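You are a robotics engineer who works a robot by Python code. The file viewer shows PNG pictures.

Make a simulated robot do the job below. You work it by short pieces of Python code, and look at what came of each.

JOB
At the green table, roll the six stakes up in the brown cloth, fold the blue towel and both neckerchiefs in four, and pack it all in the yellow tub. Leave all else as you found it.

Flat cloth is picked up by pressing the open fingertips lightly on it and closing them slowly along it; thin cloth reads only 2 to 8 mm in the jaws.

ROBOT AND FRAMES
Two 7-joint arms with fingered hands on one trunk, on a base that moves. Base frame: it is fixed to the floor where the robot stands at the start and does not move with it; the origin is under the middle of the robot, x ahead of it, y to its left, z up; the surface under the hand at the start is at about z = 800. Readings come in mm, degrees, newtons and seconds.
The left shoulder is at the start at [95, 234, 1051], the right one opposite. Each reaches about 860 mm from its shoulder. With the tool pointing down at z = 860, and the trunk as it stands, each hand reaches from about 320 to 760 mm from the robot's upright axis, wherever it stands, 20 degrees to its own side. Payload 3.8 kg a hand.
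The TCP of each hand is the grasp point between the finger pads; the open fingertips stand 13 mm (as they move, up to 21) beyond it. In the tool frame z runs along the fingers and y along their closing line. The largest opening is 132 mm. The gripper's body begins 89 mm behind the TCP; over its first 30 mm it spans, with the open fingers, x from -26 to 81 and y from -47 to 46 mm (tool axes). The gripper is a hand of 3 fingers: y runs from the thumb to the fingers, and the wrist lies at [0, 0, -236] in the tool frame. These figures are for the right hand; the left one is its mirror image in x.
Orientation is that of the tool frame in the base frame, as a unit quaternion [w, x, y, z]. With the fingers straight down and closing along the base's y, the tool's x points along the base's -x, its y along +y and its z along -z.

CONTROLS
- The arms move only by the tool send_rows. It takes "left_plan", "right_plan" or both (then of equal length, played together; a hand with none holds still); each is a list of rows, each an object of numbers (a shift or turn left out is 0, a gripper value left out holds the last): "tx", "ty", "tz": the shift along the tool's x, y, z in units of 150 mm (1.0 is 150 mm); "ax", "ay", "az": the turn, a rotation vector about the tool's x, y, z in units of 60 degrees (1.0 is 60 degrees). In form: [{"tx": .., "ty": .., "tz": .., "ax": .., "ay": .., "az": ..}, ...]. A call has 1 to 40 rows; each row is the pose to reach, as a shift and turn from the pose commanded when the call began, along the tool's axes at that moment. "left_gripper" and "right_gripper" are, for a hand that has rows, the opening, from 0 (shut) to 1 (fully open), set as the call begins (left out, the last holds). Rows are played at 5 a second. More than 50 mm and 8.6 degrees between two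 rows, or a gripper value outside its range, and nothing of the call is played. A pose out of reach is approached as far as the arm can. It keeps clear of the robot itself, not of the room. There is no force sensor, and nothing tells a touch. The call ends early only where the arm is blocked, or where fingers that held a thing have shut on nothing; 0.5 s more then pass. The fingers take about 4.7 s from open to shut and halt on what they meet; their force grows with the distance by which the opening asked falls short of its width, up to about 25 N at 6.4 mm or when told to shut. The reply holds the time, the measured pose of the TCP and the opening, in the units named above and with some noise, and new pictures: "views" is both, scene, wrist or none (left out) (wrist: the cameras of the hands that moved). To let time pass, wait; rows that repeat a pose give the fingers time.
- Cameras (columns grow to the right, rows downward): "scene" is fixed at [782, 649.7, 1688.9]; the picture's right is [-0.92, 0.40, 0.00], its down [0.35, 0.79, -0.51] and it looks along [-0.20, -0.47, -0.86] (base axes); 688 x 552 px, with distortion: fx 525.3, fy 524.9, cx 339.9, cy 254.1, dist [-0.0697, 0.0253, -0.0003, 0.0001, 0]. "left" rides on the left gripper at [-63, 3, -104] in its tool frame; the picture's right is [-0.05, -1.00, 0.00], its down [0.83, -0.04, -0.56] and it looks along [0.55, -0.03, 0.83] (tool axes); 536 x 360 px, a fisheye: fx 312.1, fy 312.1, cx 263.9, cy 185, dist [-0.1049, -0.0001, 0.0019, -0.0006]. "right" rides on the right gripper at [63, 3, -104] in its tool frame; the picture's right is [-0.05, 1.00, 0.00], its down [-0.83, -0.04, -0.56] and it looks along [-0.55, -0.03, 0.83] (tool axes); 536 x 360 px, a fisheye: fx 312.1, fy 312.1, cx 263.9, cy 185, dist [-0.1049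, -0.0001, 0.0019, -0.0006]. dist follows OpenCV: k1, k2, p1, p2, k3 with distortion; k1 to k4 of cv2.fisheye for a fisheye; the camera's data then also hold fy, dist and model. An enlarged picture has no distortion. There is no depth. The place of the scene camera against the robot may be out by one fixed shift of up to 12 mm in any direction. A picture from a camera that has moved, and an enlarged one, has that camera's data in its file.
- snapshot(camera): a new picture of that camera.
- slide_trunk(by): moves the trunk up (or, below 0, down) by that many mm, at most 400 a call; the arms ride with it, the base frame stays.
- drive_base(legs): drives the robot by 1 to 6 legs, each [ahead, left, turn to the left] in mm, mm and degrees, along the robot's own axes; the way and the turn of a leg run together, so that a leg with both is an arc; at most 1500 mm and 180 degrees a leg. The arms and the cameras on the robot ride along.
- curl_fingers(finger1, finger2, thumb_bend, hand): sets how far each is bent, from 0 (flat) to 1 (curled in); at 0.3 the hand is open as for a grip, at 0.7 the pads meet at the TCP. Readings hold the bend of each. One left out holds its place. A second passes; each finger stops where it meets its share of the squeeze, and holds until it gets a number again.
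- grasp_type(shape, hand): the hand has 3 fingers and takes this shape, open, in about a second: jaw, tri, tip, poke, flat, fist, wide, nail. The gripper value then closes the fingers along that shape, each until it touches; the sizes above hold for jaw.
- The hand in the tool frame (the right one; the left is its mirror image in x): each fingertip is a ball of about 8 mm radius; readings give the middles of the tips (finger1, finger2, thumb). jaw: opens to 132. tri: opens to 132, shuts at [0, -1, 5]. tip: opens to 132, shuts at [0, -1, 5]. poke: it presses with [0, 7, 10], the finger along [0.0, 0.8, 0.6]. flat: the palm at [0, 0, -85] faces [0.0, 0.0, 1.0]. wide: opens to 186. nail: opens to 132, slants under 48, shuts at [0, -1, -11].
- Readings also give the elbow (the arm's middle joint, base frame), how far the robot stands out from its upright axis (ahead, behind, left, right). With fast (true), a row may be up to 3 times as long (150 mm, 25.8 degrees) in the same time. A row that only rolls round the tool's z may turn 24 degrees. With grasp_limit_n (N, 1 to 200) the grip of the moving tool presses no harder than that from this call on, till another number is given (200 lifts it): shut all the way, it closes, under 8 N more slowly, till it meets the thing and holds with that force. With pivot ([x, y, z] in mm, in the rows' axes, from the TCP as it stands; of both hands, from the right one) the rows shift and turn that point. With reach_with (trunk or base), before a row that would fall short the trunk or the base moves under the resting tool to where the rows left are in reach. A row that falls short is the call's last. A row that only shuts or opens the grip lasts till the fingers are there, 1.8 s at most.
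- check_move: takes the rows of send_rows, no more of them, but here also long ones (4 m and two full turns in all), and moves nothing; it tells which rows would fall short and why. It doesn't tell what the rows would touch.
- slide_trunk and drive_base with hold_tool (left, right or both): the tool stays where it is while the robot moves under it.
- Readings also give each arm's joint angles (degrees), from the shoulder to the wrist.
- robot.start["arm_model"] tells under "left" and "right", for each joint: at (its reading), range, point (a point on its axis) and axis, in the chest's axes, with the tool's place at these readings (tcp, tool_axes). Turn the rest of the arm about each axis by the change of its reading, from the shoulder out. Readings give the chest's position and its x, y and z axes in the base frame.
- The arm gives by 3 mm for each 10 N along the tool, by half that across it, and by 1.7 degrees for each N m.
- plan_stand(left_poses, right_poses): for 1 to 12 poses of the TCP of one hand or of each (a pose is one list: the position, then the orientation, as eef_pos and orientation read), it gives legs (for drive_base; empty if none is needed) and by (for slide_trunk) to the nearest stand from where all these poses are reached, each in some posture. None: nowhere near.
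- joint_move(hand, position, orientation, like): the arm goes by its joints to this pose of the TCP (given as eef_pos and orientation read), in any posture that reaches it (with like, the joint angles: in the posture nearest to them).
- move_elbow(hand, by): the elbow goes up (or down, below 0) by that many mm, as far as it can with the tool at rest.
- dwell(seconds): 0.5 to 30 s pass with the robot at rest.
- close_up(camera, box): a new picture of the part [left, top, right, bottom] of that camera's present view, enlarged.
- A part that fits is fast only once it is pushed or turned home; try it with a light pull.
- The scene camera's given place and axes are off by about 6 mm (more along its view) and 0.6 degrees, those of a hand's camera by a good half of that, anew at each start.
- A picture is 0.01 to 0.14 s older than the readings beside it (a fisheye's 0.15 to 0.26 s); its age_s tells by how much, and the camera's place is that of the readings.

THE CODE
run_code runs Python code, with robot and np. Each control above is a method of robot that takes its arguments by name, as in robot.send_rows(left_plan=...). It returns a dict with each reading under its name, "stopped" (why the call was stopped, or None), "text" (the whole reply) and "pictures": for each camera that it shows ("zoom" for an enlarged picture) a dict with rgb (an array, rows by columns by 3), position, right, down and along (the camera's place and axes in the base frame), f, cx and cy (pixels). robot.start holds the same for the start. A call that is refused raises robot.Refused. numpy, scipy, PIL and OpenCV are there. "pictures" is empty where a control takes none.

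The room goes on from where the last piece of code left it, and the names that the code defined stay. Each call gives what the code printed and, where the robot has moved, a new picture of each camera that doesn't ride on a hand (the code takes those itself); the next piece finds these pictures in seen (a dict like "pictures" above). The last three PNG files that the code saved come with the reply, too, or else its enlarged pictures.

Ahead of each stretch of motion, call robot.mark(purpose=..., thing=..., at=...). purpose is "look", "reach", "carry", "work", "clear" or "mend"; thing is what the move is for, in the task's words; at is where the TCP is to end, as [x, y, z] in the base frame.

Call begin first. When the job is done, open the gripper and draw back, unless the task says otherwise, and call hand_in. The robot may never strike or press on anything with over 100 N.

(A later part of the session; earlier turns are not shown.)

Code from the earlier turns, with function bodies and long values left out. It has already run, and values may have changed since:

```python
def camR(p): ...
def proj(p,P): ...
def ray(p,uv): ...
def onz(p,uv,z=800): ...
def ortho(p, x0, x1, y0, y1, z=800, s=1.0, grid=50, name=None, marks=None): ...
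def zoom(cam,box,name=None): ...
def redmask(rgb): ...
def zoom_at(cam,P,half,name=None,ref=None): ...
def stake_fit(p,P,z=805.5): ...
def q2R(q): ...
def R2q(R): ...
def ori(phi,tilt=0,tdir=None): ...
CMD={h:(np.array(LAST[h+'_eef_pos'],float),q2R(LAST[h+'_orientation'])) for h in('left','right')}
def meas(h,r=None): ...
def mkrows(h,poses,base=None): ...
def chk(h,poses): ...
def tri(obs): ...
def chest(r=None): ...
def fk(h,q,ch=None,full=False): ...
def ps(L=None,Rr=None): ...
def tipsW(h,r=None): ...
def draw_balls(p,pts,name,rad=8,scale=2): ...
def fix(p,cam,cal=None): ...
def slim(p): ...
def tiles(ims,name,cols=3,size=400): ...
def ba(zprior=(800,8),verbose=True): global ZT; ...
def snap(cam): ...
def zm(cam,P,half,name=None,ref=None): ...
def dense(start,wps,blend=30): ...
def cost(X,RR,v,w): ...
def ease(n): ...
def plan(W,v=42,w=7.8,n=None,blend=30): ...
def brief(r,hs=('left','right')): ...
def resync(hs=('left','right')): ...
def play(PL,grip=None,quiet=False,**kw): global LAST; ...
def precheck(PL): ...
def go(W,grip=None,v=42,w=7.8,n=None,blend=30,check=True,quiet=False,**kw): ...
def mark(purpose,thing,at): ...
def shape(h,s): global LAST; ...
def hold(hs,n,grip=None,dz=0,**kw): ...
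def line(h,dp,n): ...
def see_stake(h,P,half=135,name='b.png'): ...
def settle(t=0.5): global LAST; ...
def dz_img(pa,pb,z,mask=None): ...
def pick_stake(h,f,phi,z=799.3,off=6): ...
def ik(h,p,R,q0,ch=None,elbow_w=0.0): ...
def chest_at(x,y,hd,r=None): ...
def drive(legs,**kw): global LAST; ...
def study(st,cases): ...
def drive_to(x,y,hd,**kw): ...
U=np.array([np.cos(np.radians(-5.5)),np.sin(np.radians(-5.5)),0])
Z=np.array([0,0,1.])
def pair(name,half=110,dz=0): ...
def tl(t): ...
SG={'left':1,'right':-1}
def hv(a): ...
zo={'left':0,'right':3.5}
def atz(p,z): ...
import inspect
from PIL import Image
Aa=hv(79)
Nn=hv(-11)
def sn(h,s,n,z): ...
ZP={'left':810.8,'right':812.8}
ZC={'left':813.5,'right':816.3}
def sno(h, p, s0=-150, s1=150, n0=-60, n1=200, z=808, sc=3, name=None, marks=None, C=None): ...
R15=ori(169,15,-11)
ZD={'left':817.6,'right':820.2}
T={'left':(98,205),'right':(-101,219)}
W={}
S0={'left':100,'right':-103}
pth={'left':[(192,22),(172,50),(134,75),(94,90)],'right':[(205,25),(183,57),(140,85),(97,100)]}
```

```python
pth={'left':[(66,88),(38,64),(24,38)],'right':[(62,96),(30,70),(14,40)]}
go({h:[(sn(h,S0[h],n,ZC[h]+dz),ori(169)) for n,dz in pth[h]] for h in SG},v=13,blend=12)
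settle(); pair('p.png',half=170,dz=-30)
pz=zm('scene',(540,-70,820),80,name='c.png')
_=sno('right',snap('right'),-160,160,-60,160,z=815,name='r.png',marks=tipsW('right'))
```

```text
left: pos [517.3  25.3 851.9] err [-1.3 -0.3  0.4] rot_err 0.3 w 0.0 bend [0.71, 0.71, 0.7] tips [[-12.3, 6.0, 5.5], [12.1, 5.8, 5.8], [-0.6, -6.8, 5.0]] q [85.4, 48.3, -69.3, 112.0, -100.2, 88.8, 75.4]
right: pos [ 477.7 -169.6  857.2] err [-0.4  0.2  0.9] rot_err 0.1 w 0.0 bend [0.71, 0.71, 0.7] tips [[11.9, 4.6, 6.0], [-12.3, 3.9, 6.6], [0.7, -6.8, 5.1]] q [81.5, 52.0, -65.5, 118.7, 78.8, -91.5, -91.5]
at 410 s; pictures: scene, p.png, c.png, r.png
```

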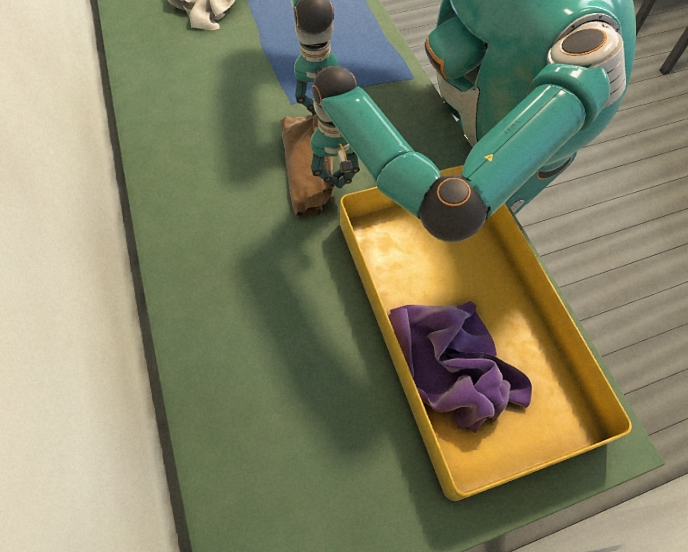

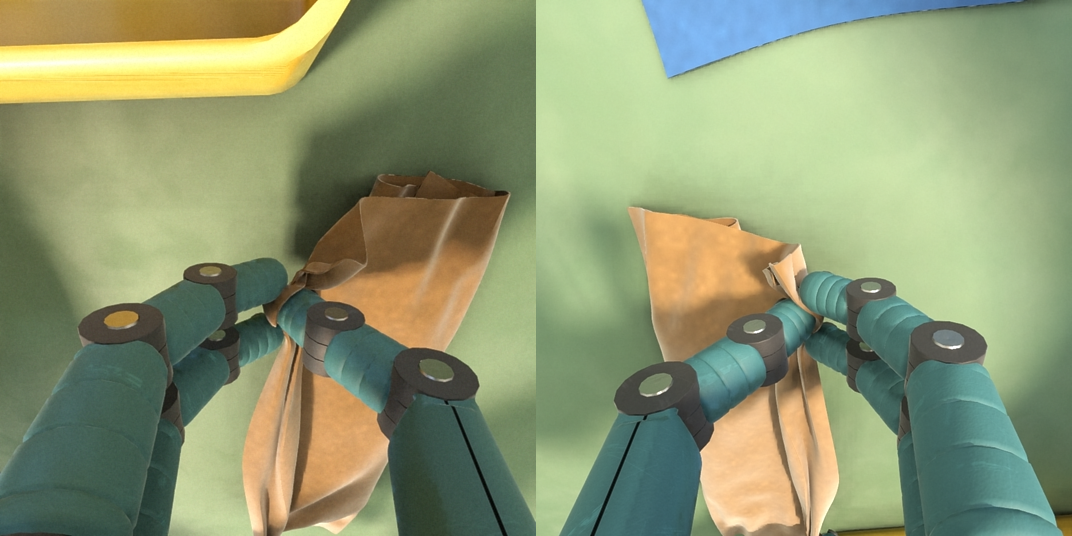

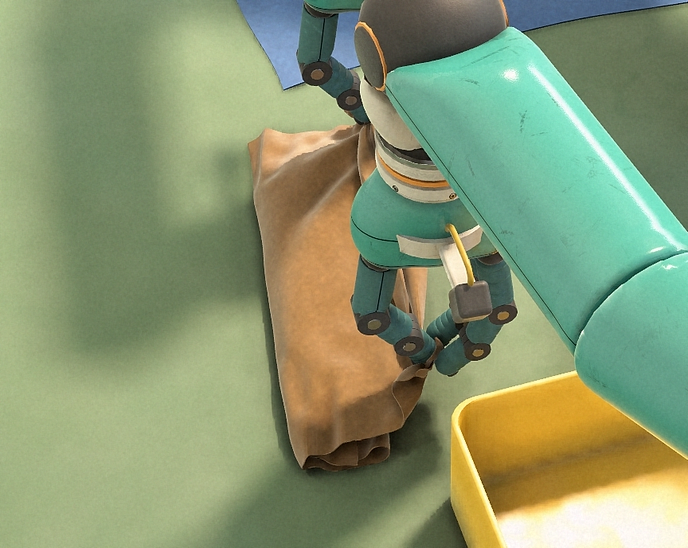

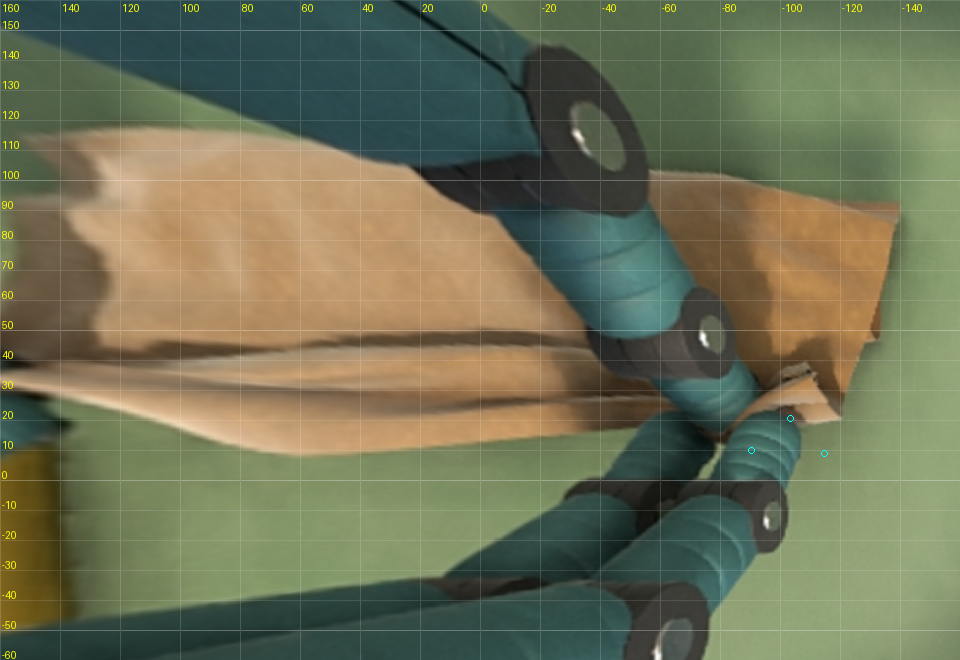

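```python
pth={'left':[(17,22),(19,8),(22,3)],'right':[(10,24),(10,9),(12,3)]}
go({h:[(sn(h,S0[h],n,ZC[h]+dz),ori(169)) for n,dz in pth[h]] for h in SG},v=9,blend=6)
settle(); pair('p0.png',half=170,dz=0)
mark('reach','ends of the roll',sn('right',-108,70,815))
W={}
for h in SG:
    p,R=CMD[h]
    W[h]=[(p-Nn*3+Z*1,R),(p-Nn*8+Z*3,R),(p-Nn*12+Z*8,R),(p-Nn*14+Z*18,R),(p-Nn*12+Z*32,R)]
play(W,grip={'left':40,'right':40},quiet=True)
go({'left':[(sn('left',104,45,872),ori(169)),(sn('left',108,75,872),ori(169))],'right':[(sn('right',-104,35,875),ori(169)),(sn('right',-106,65,875),ori(169))]},v=20)
settle()
for h in SG: sno(h,snap(h),-160,160,-60,160,z=808+zo[h],name=h[0]+'.png',marks=tipsW(h))
pz=zm('scene',(540,-70,820),80,name='c.png')
```

```text
left: pos [515.7  26.1 817.3] err [-1.   0.1  0.8] rot_err 0.3 w 0.0 bend [0.71, 0.71, 0.7] tips [[-12.3, 6.0, 5.5], [12.1, 5.8, 5.8], [-0.6, -6.8, 5.0]] q [82.3, 47.1, -71.5, 110.6, -104.2, 86.1, 74.8]
right: pos [ 475.4 -169.5  820.7] err [-0.7 -0.1  1.4] rot_err 0.1 w 0.0 bend [0.71, 0.71, 0.7] tips [[11.9, 4.6, 6.0], [-12.3, 3.9, 6.6], [0.7, -6.8, 5.1]] q [78.2, 50.6, -68.2, 117.4, 74.0, -88.8, -92.1]
left: pos [569.4  23.3 872.9] err [-0.8 -0.4  0.9] rot_err 0.2 w 40.3 bend [0.58, 0.58, 0.58] tips [[-11.5, 28.2, 5.1], [11.5, 28.1, 5.1], [-0.4, -28.6, 3.0]] q [88.3, 46.7, -67.3, 101.0, -97.5, 90.4, 66.5]
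right: pos [ 526.2 -182.8  875.6] err [-1.4 -0.3  0.6] rot_err 0.1 w 40.1 bend [0.58, 0.58, 0.58] tips [[12.4, 29.0, 5.5], [-12.0, 28.2, 5.2], [0.0, -28.9, 3.8]] q [84.1, 51.7, -63.6, 109.0, 81.5, -92.4, -100.4]
at 418 s; pictures: scene, l.png, r.png, c.png
```

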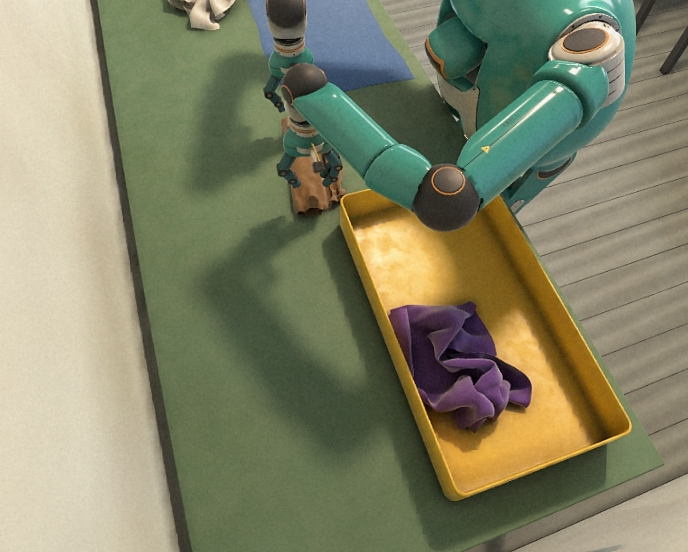

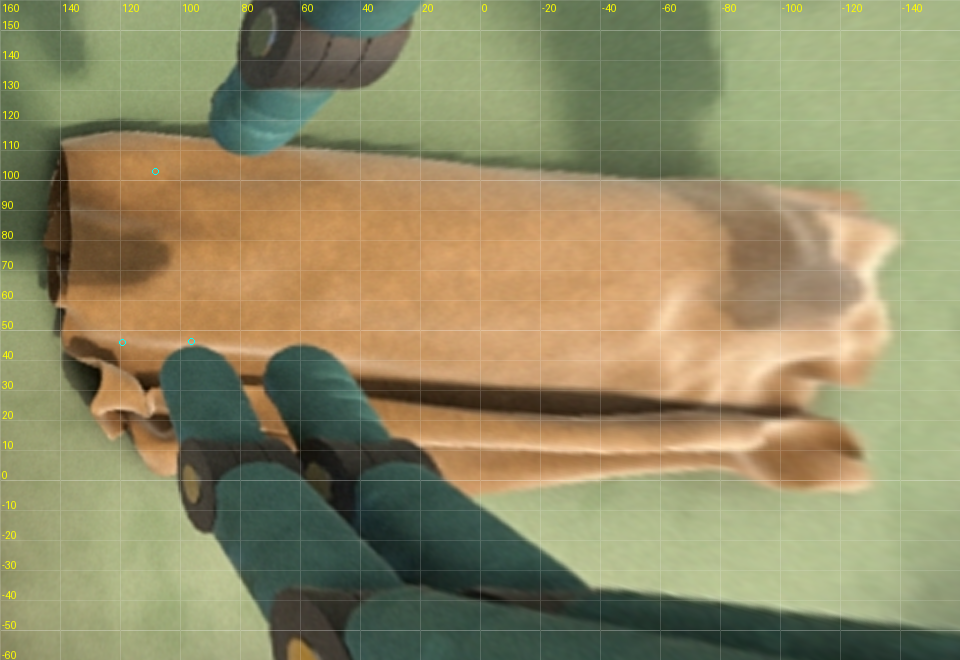

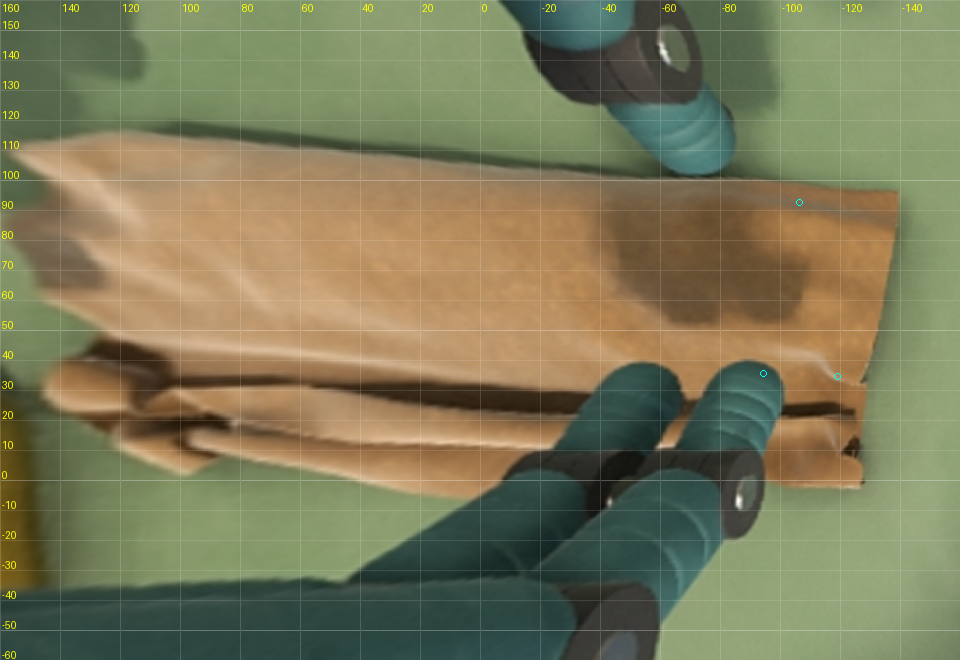

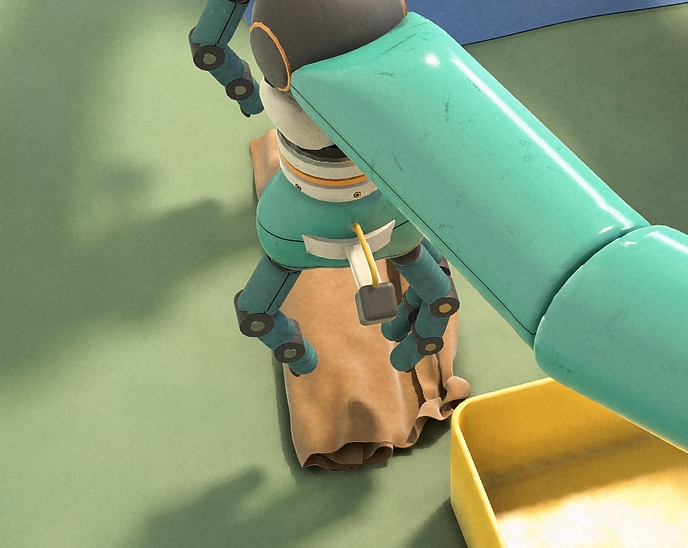

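```python
RG=ori(164.5)
T={'left':(115,82),'right':(-110,69)}
ZG={'left':812.8,'right':815.5}
go({h:[(sn(h,T[h][0]+2*SG[h],T[h][1],ZG[h]+24),RG),(sn(h,*T[h],ZG[h]),RG)] for h in SG},grip={'left':27,'right':27},v=12,blend=6)
settle(); pair('p0.png',half=130)
A2=hv(74.5)
play({h:line(h,-SG[h]*A2*2.5,6)+[(CMD[h][0]-SG[h]*A2*2.5,CMD[h][1])] for h in SG},grip={'left':0,'right':0},grasp_limit_n=14)
settle(); pair('p.png',half=130)
pz=zm('scene',(540,-70,820),80,name='c.png')
```

```text
left: pos [577.1  29.2 814. ] err [-1.3 -0.   1.2] rot_err 0.3 w 27.5 bend [0.63, 0.62, 0.62] tips [[-11.1, 21.2, 4.8], [12.2, 21.3, 4.8], [0.4, -22.3, 4.6]] q [84.6, 45.3, -71.8, 97.1, -101.9, 84.2, 59.6]
right: pos [ 529.9 -186.9  817.5] err [-0.8  0.2  2. ] rot_err 0.3 w 27.4 bend [0.62, 0.62, 0.62] tips [[11.4, 21.2, 5.1], [-11.7, 20.6, 5.4], [0.0, -23.3, 4.1]] q [79.1, 49.7, -66.6, 105.8, 75.4, -87.7, -98.5]
left: pos [576.7  27.6 815.1] err [-1.1  0.8  2.3] rot_err 0.3 w 0.0 bend [0.7, 0.7, 0.7] tips [[-12.1, 7.8, 5.3], [11.6, 8.0, 6.1], [0.7, -6.7, 4.9]] q [84.8, 45.1, -71.7, 97.1, -101.9, 84.4, 59.8]
right: pos [ 530.5 -184.7  818.1] err [-0.9  0.   2.6] rot_err 0.1 w 0.0 bend [0.71, 0.71, 0.7] tips [[12.0, 5.0, 4.6], [-11.7, 5.4, 5.1], [0.4, -6.8, 5.7]] q [79.2, 49.5, -66.5, 105.7, 75.3, -87.7, -98.0]
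at 424 s; pictures: scene, p0.png, p.png, c.png
```

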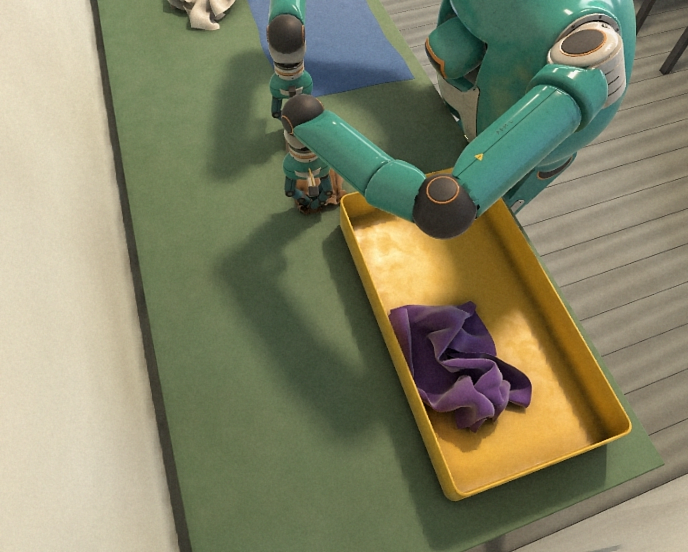

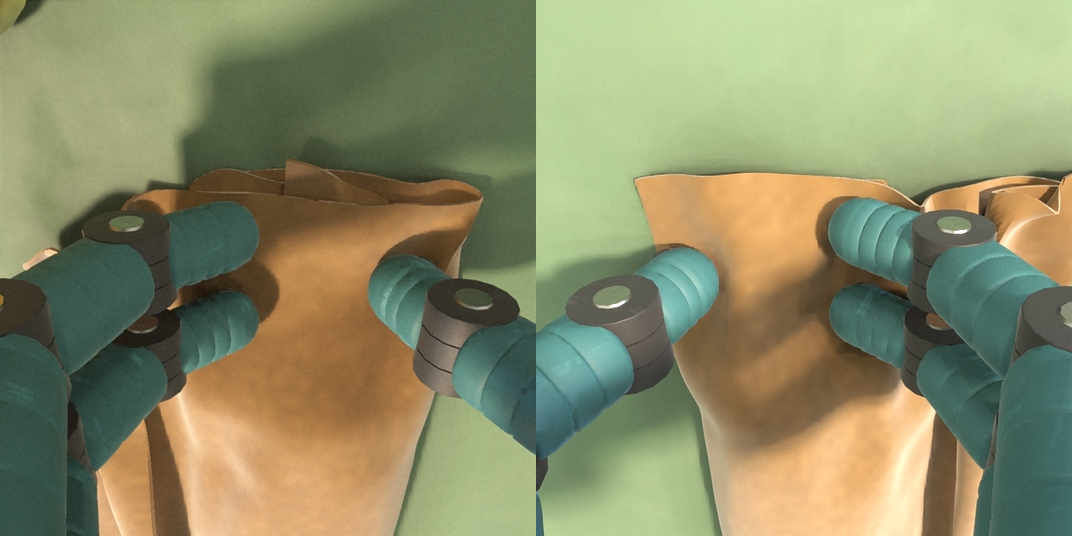

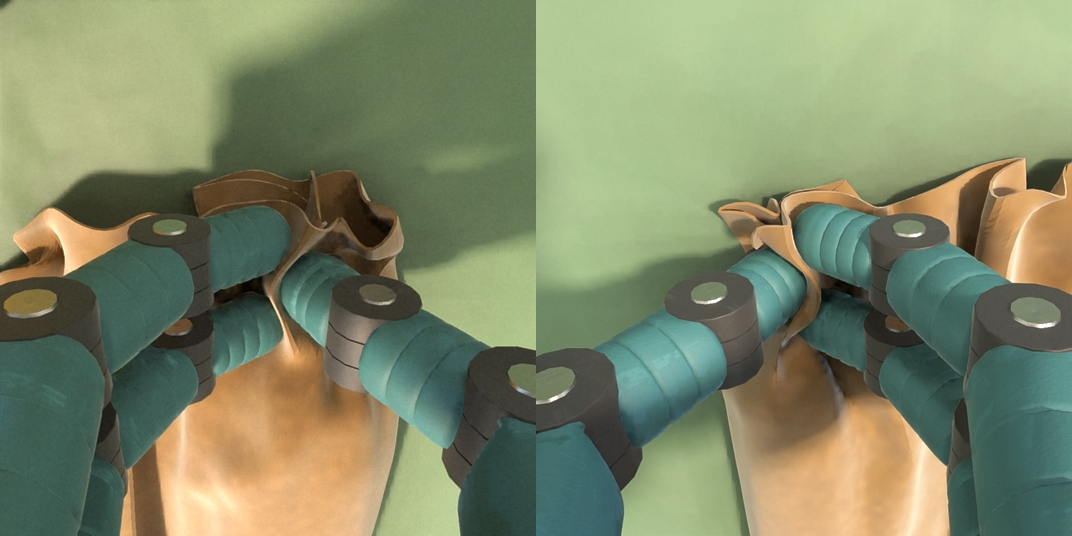

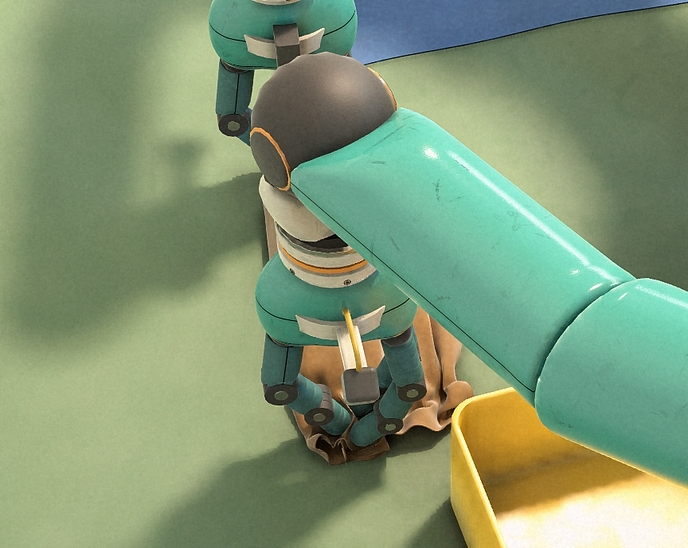

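```python
mark('work','roll the stakes in the brown cloth',(255,-190,820))
play({h:[(CMD[h][0]+Z*d,CMD[h][1]) for d in (2,5,10,16,23,30,36)] for h in SG})
settle(); pair('p.png',half=140,dz=-15)
pz=zm('scene',(560,-20,820),50,name='c.png')
```

```text
left: pos [577.1  26.9 849.5] err [-0.7  0.1  0.7] rot_err 0.3 w 0.0 bend [0.7, 0.7, 0.7] tips [[-12.1, 7.7, 6.4], [12.2, 6.9, 6.3], [-0.3, -5.6, 4.6]] q [87.5, 46.4, -69.7, 98.8, -98.9, 87.4, 60.5]
right: pos [ 530.2 -185.   852.2] err [-1.2 -0.3  0.7] rot_err 0.2 w 0.0 bend [0.71, 0.71, 0.7] tips [[12.0, 5.0, 4.6], [-11.7, 5.4, 5.1], [0.2, -6.0, 5.5]] q [81.8, 50.9, -64.3, 107.5, 78.8, -90.8, -97.1]
at 427 s; pictures: scene, p.png, c.png
```

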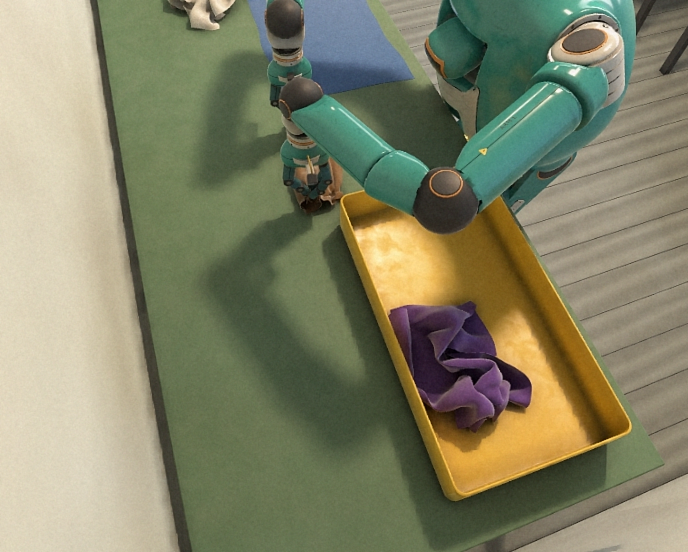

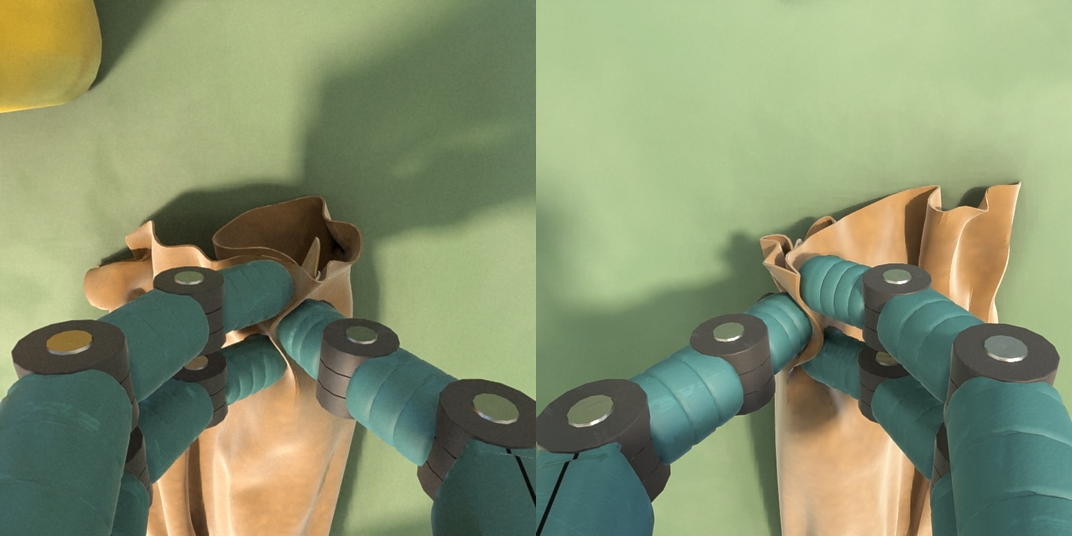

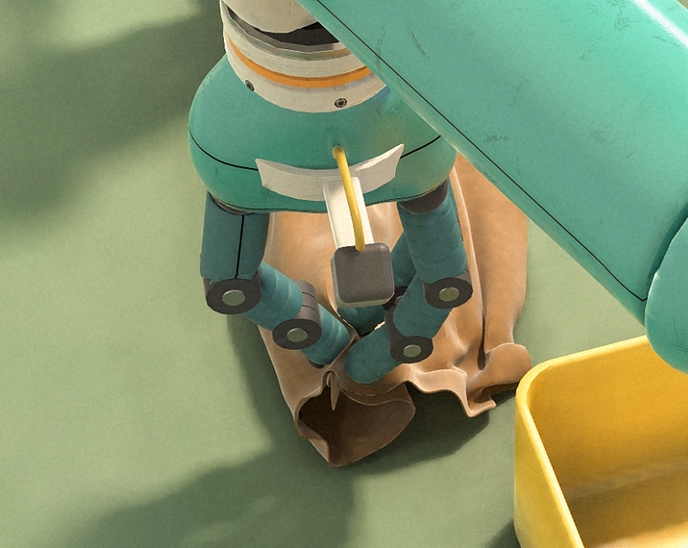

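```python
play({h:[(CMD[h][0]+Z*d,CMD[h][1]) for d in (4,9,15,22,29,36)] for h in SG})
settle(); pair('p.png',half=140,dz=-30)
pz=zm('scene',(560,-20,840),50,name='c.png')
```

```text
left: pos [576.7  26.9 885.3] err [-1.1  0.1  0.5] rot_err 0.3 w 0.0 bend [0.7, 0.7, 0.7] tips [[-12.1, 7.7, 6.4], [12.2, 6.9, 6.3], [-0.3, -5.6, 4.6]] q [90.2, 47.6, -67.7, 100.0, -95.7, 90.5, 61.0]
right: pos [ 530.9 -185.1  887.9] err [-0.5 -0.4  0.4] rot_err 0.2 w 0.0 bend [0.71, 0.71, 0.7] tips [[12.0, 5.0, 4.6], [-11.7, 5.4, 5.1], [0.2, -6.0, 5.5]] q [85.4, 52.3, -63.1, 108.4, 83.1, -93.0, -96.5]
at 429 s; pictures: scene, p.png, c.png
```

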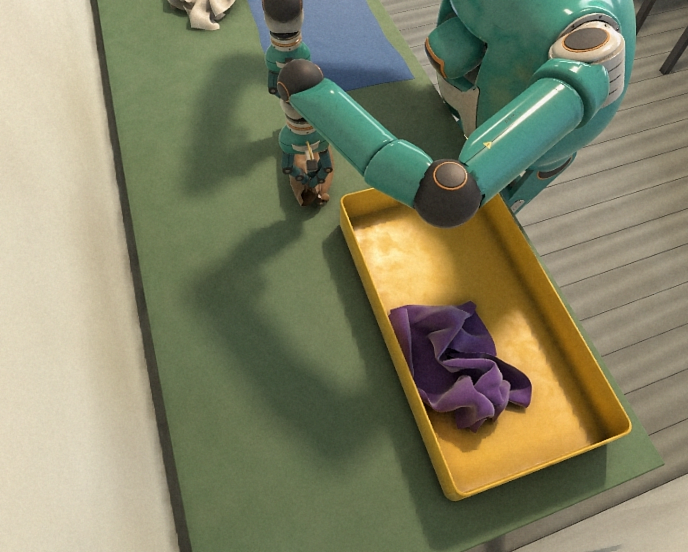

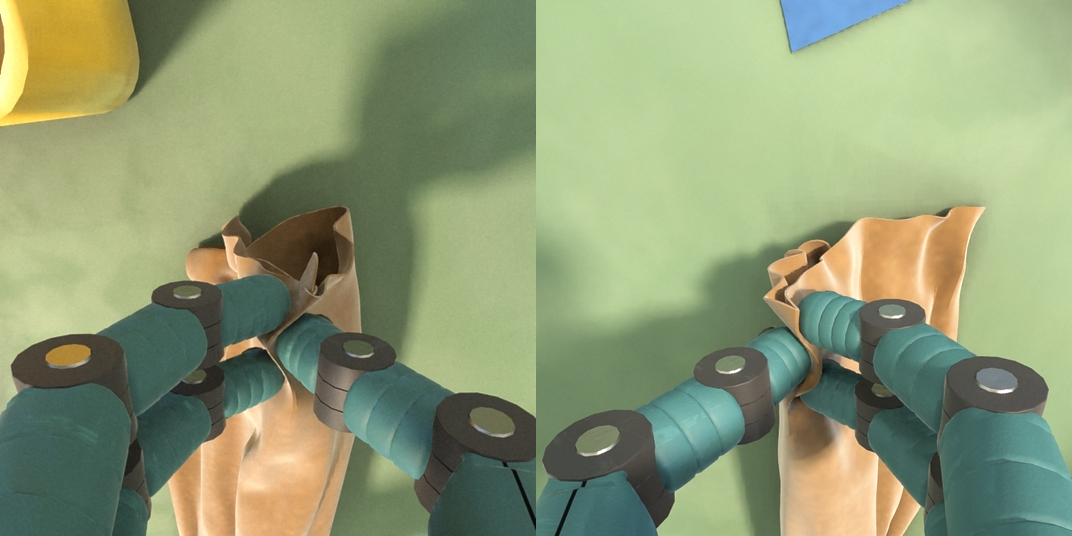

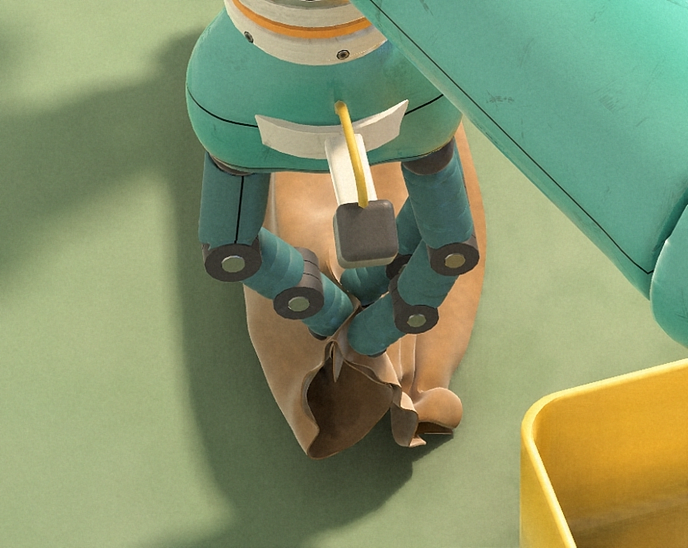

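```python
play({'left':[(CMD['left'][0]+Z*d,CMD['left'][1]) for d in (6,15,26,38,50,61,70,76)],'right':[(CMD['right'][0]+Z*d,CMD['right'][1]) for d in (1,4,10,19,29,39,48,54)]})
settle(); pair('p.png',half=160,dz=-60)
pz=zm('scene',(550,-50,900),70,name='c.png')
```

```text
left: pos [577.4  27.3 960.8] err [-0.4  0.5  0. ] rot_err 0.2 w 0.0 bend [0.7, 0.7, 0.7] tips [[-12.1, 7.7, 6.4], [12.2, 6.9, 6.3], [-0.3, -5.6, 4.6]] q [96.6, 49.4, -63.5, 99.9, -88.7, 97.0, 60.9]
right: pos [ 530.2 -184.8  941.7] err [-1.2 -0.1  0.2] rot_err 0.2 w 0.0 bend [0.71, 0.71, 0.7] tips [[12.0, 5.0, 4.6], [-11.7, 5.4, 5.1], [0.2, -6.0, 5.5]] q [90.0, 53.5, -59.5, 108.8, 88.8, -97.7, -95.8]
at 433 s; pictures: scene, p.png, c.png
```

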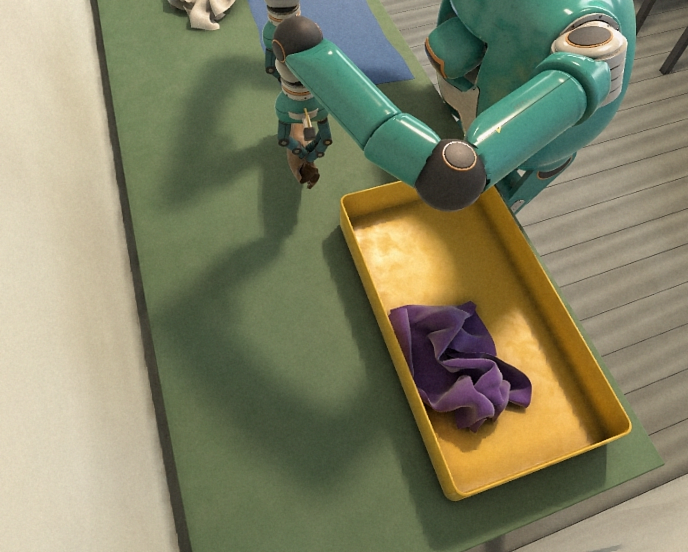

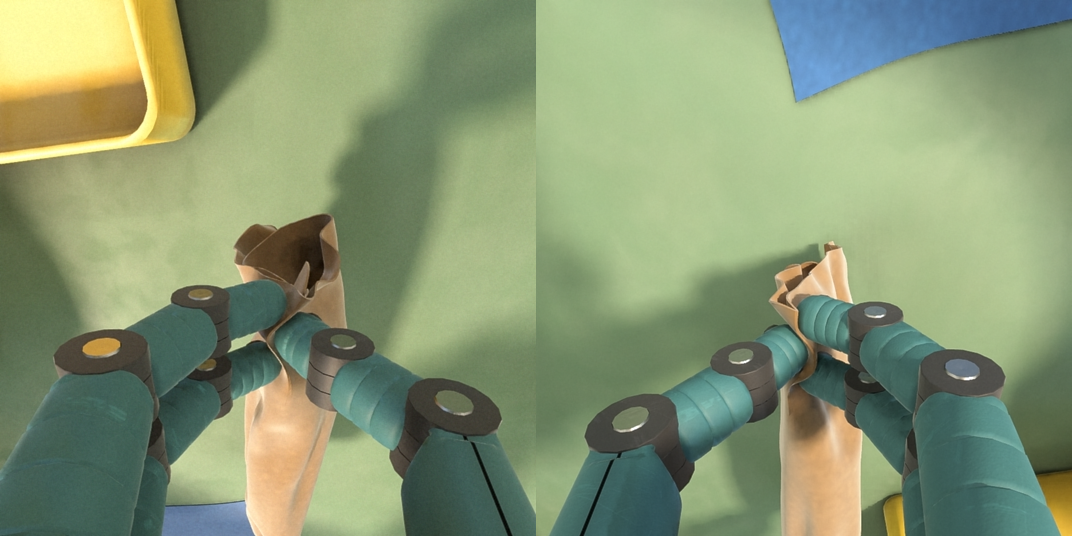

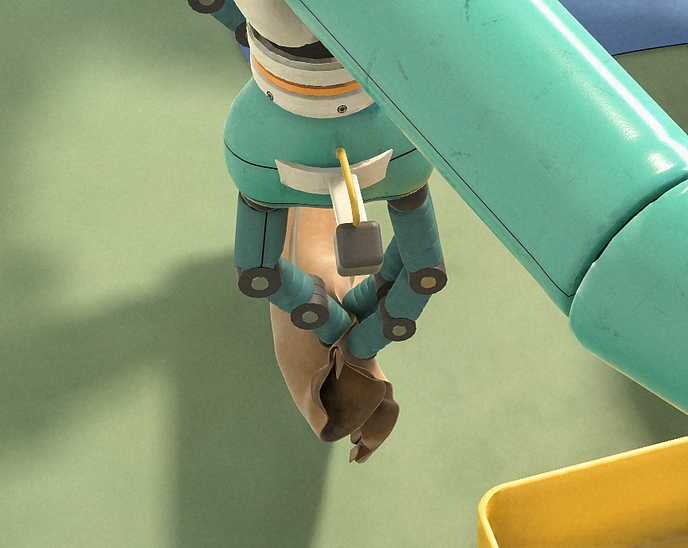

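```python
pa=zm('scene',(565,30,880),36,name='c.png')
pb=zm('left',(570,45,870),60,name='l.png')
pc=zm('right',(510,-200,850),60,name='r.png')
print(pa['rgb'].shape,pb['rgb'].shape,pc['rgb'].shape, Image.open('c.png').size, Image.open('l.png').size)
```

```text
(548, 688, 3) (536, 536, 3) (536, 536, 3) (688, 548) (536, 536)
at 433 s; pictures: c.png, l.png, r.png
```

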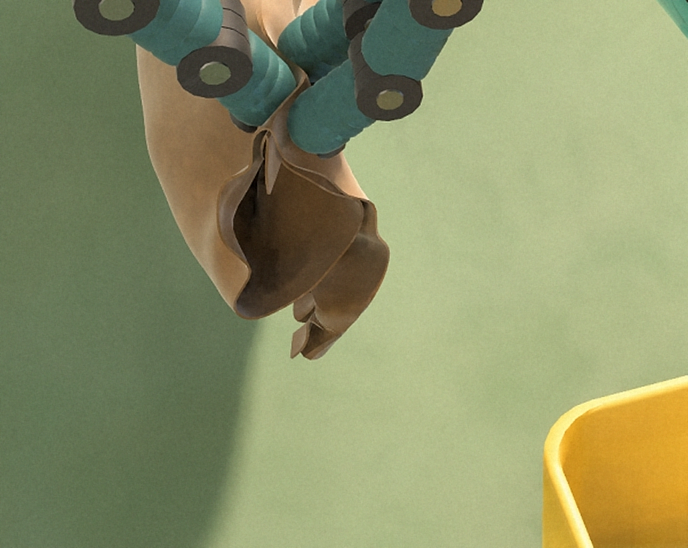

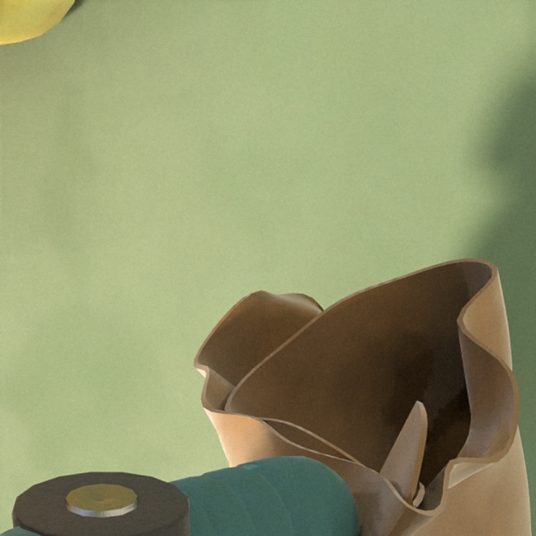

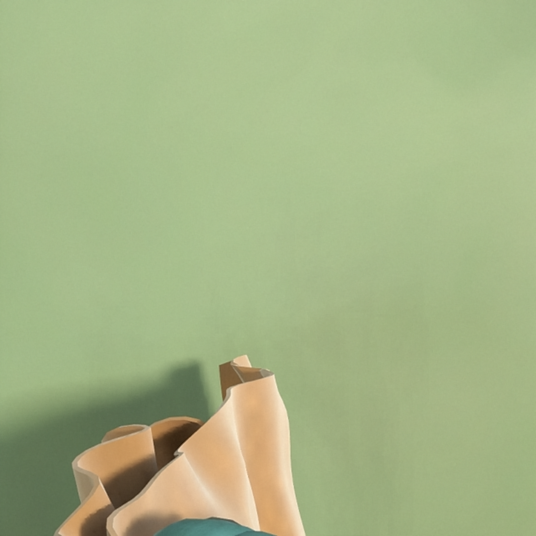

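```python
def ony(p,uv,y):
    o=np.array(p['position'],float); d=ray(p,np.array([uv],float))[0]; return o+d*(y-o[1])/d[1]
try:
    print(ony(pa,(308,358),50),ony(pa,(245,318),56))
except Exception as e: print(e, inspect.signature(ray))
go({h:[(CMD[h][0]+Z*20,CMD[h][1])] for h in SG},v=8,quiet=True)
drive([[-195,0,0]])
resync(); settle()
pz=zm('scene',(350,-60,860),80,name='c.png'); pair('p.png',half=200,dz=-60)
```

```text
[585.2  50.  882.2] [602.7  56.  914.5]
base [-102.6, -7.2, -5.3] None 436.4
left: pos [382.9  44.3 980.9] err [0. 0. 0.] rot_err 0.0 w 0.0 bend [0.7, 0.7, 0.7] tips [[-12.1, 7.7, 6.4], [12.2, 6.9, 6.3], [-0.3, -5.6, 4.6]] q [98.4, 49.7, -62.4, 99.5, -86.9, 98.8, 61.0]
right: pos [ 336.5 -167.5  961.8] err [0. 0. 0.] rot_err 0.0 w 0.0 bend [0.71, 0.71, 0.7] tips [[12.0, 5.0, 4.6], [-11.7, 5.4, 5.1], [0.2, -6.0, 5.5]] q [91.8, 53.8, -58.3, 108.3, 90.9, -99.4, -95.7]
at 438 s; pictures: scene, c.png, p.png
```

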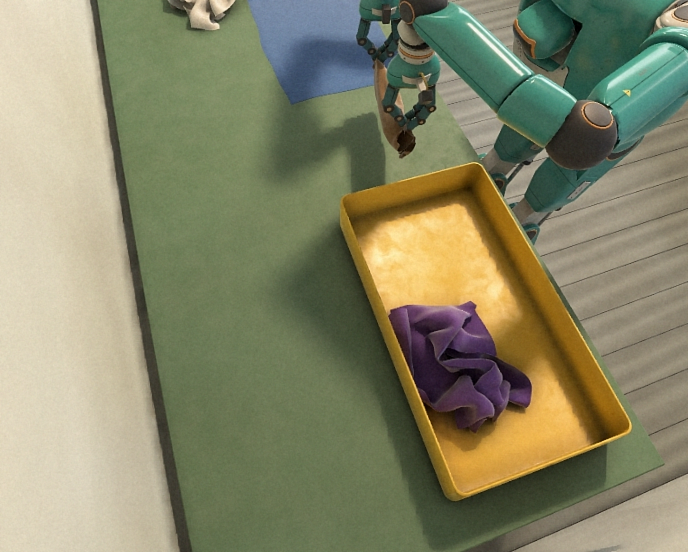

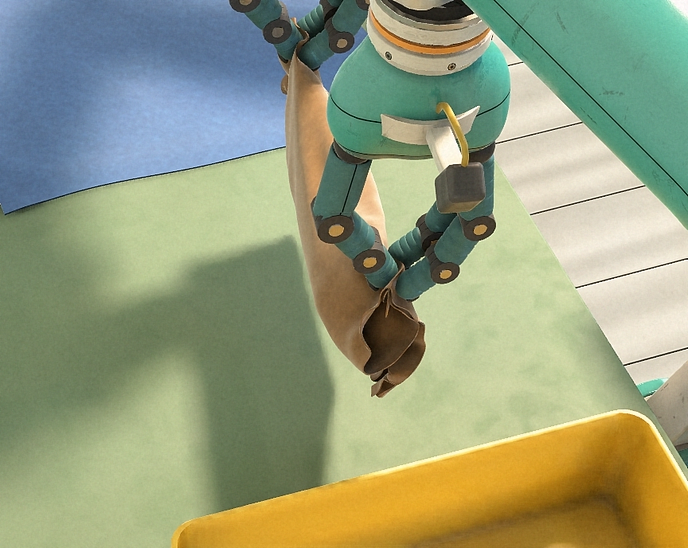

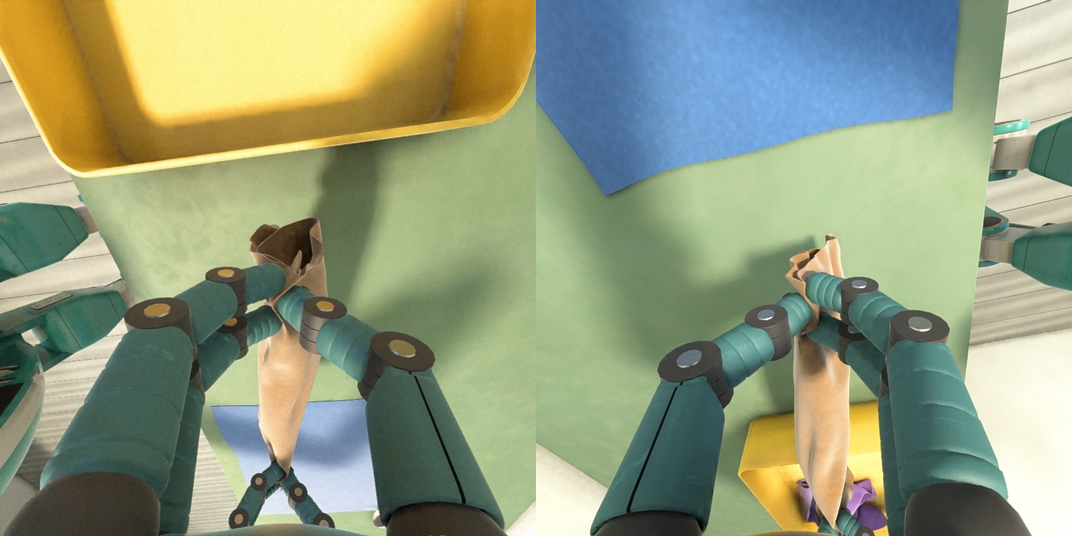

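```python
RT=ori(175)
def two(xc,zl,zr,ph=175,yc=-52,d=216.6,hd=87.7):
    a=hv(hd)*d/2; c=np.array([xc,yc,0.])
    return {'left':(atz(c+a,zl),ori(ph)),'right':(atz(c-a,zr),ori(ph))}
seq=[two(358,945,935,171,-55,hd=83.7),two(342,918,912),two(295,892,882),two(252,870,856),two(238,860,846)]
go({h:[s[h] for s in seq] for h in SG},v=16,blend=14)
settle()
pz=zm('scene',(270,-50,830),70,name='c.png'); pair('p.png',half=150,dz=-30)
```

```text
left: pos [241.5  56.5 860.3] err [-0.8  0.3  0.3] rot_err 0.2 w 0.0 bend [0.7, 0.7, 0.7] tips [[-12.1, 7.7, 6.4], [12.2, 6.9, 6.3], [-0.3, -5.6, 4.6]] q [83.6, 50.9, -69.4, 129.5, -101.2, 91.1, 96.1]
right: pos [ 233.9 -159.7  847.3] err [0.2 0.5 1.3] rot_err 0.3 w 0.0 bend [0.71, 0.71, 0.7] tips [[12.0, 5.0, 4.6], [-11.7, 5.4, 5.1], [0.2, -6.0, 5.5]] q [77.5, 54.6, -65.6, 128.8, 76.3, -92.0, -91.3]
at 443 s; pictures: scene, c.png, p.png
```

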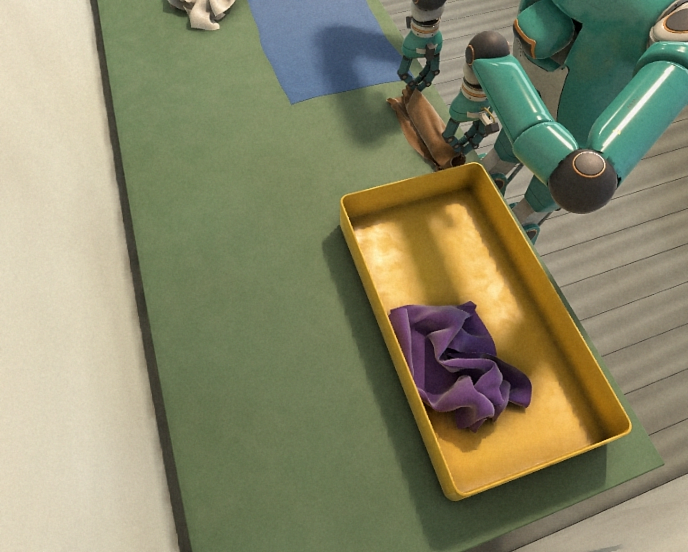

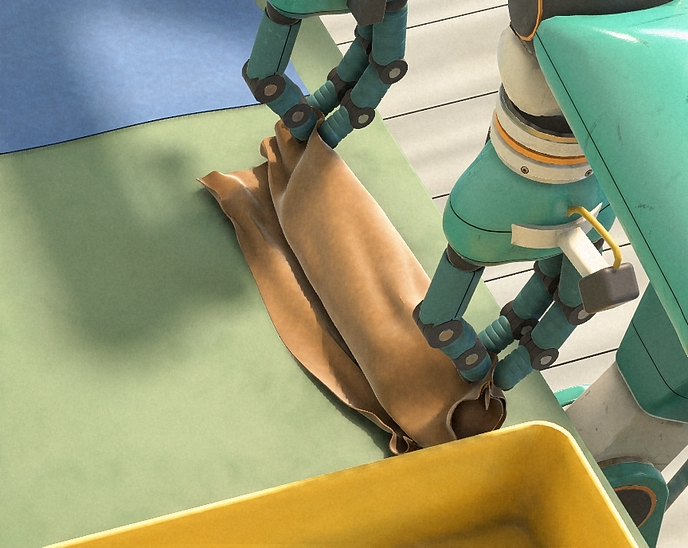

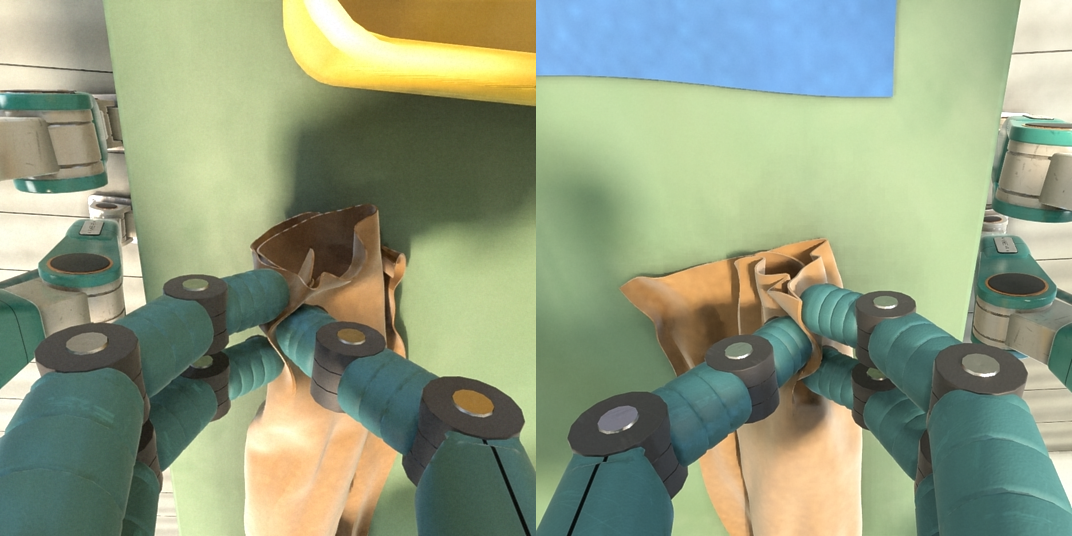

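```python
pl=[(262,54.7,854),(284,53,838),(296,52,822)]; pr_=[(252,-161.5,843),(272,-163,833),(284,-164,823)]
go({'left':[(p,RT) for p in pl],'right':[(p,RT) for p in pr_]},v=10,blend=8)
settle()
pz=zm('scene',(270,-50,830),70,name='c.png'); pair('p.png',half=150,dz=-10)
```

```text
left: pos [294.5  51.9 822.2] err [-1.5 -0.1  0.2] rot_err 0.2 w 0.0 bend [0.7, 0.7, 0.7] tips [[-12.1, 7.7, 6.4], [12.2, 6.9, 6.3], [-0.3, -5.6, 4.6]] q [81.3, 49.0, -71.3, 117.1, -104.9, 87.2, 85.5]
right: pos [ 283.7 -163.4  823.7] err [-0.3  0.6  0.7] rot_err 0.3 w 0.0 bend [0.71, 0.71, 0.7] tips [[12.0, 5.0, 4.6], [-11.7, 5.4, 5.1], [0.2, -6.0, 5.5]] q [77.3, 52.2, -66.7, 117.2, 74.7, -89.2, -100.3]
at 445 s; pictures: scene, c.png, p.png
```

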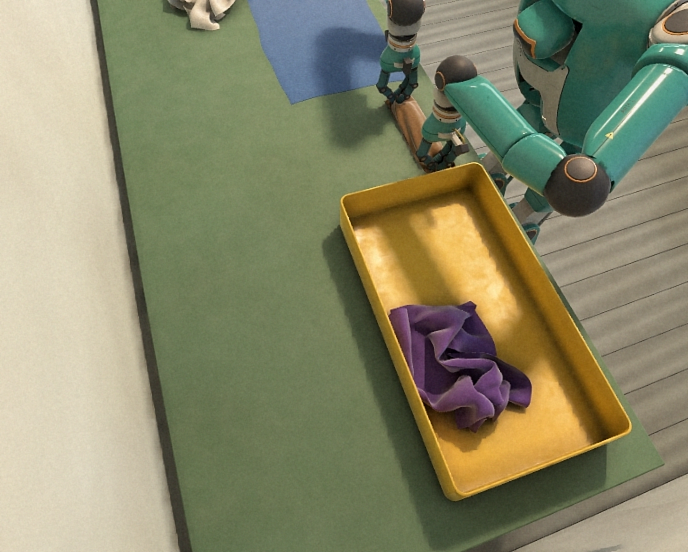

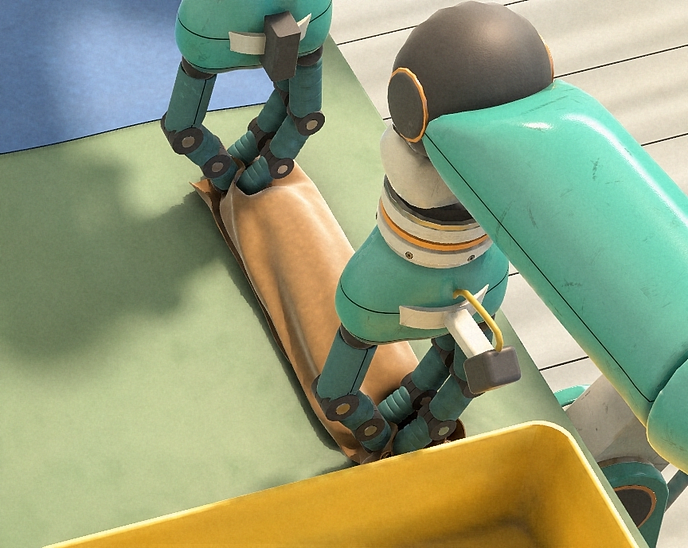

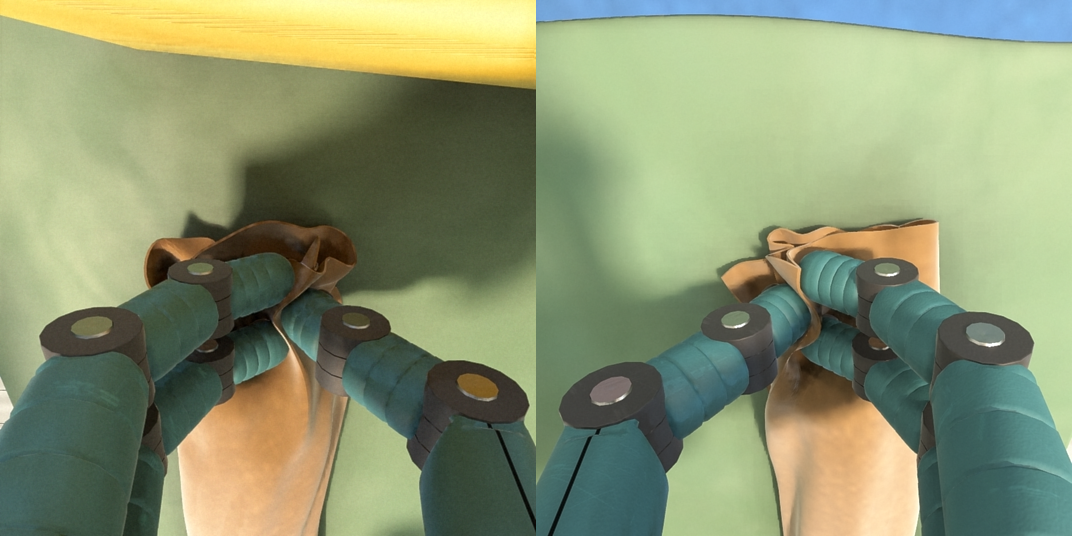

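```python
mark('clear','brown cloth roll',(300,-170,930))
W={}
for h in SG:
    p,R=CMD[h]
    W[h]=[(p+U*1.5+Z*0.5,R),(p+U*4+Z*2,R),(p+U*7+Z*7,R),(p+U*9+Z*17,R),(p+U*10+Z*34,R),(p+U*11+Z*58,R),(p+U*12+Z*85,R),(p+U*12+Z*105,R)]
play(W,grip={'left':24,'right':24})
settle()
pz=zm('scene',(270,-50,815),60,name='c.png')
ortho(snap('left'),180,360,-220,120,z=812,s=3,grid=20,name='l.png')
_=ortho(snap('right'),180,360,-220,120,z=815,s=3,grid=20,name='r.png')
```

```text
left: pos [307.   51.3 927. ] err [-0.9  0.5  0. ] rot_err 0.4 w 24.8 bend [0.63, 0.63, 0.63] tips [[-11.8, 19.7, 4.8], [12.0, 19.6, 5.5], [-0.4, -21.1, 3.6]] q [91.5, 52.3, -64.3, 117.7, -90.9, 94.4, 85.3]
right: pos [ 295.9 -164.5  928.3] err [-0.   0.7  0.3] rot_err 0.2 w 25.6 bend [0.63, 0.63, 0.62] tips [[12.5, 20.4, 5.3], [-12.2, 20.2, 4.9], [0.3, -21.1, 3.6]] q [87.5, 55.3, -59.9, 117.6, 88.4, -96.6, -100.1]
at 448 s; pictures: scene, c.png, l.png, r.png
```

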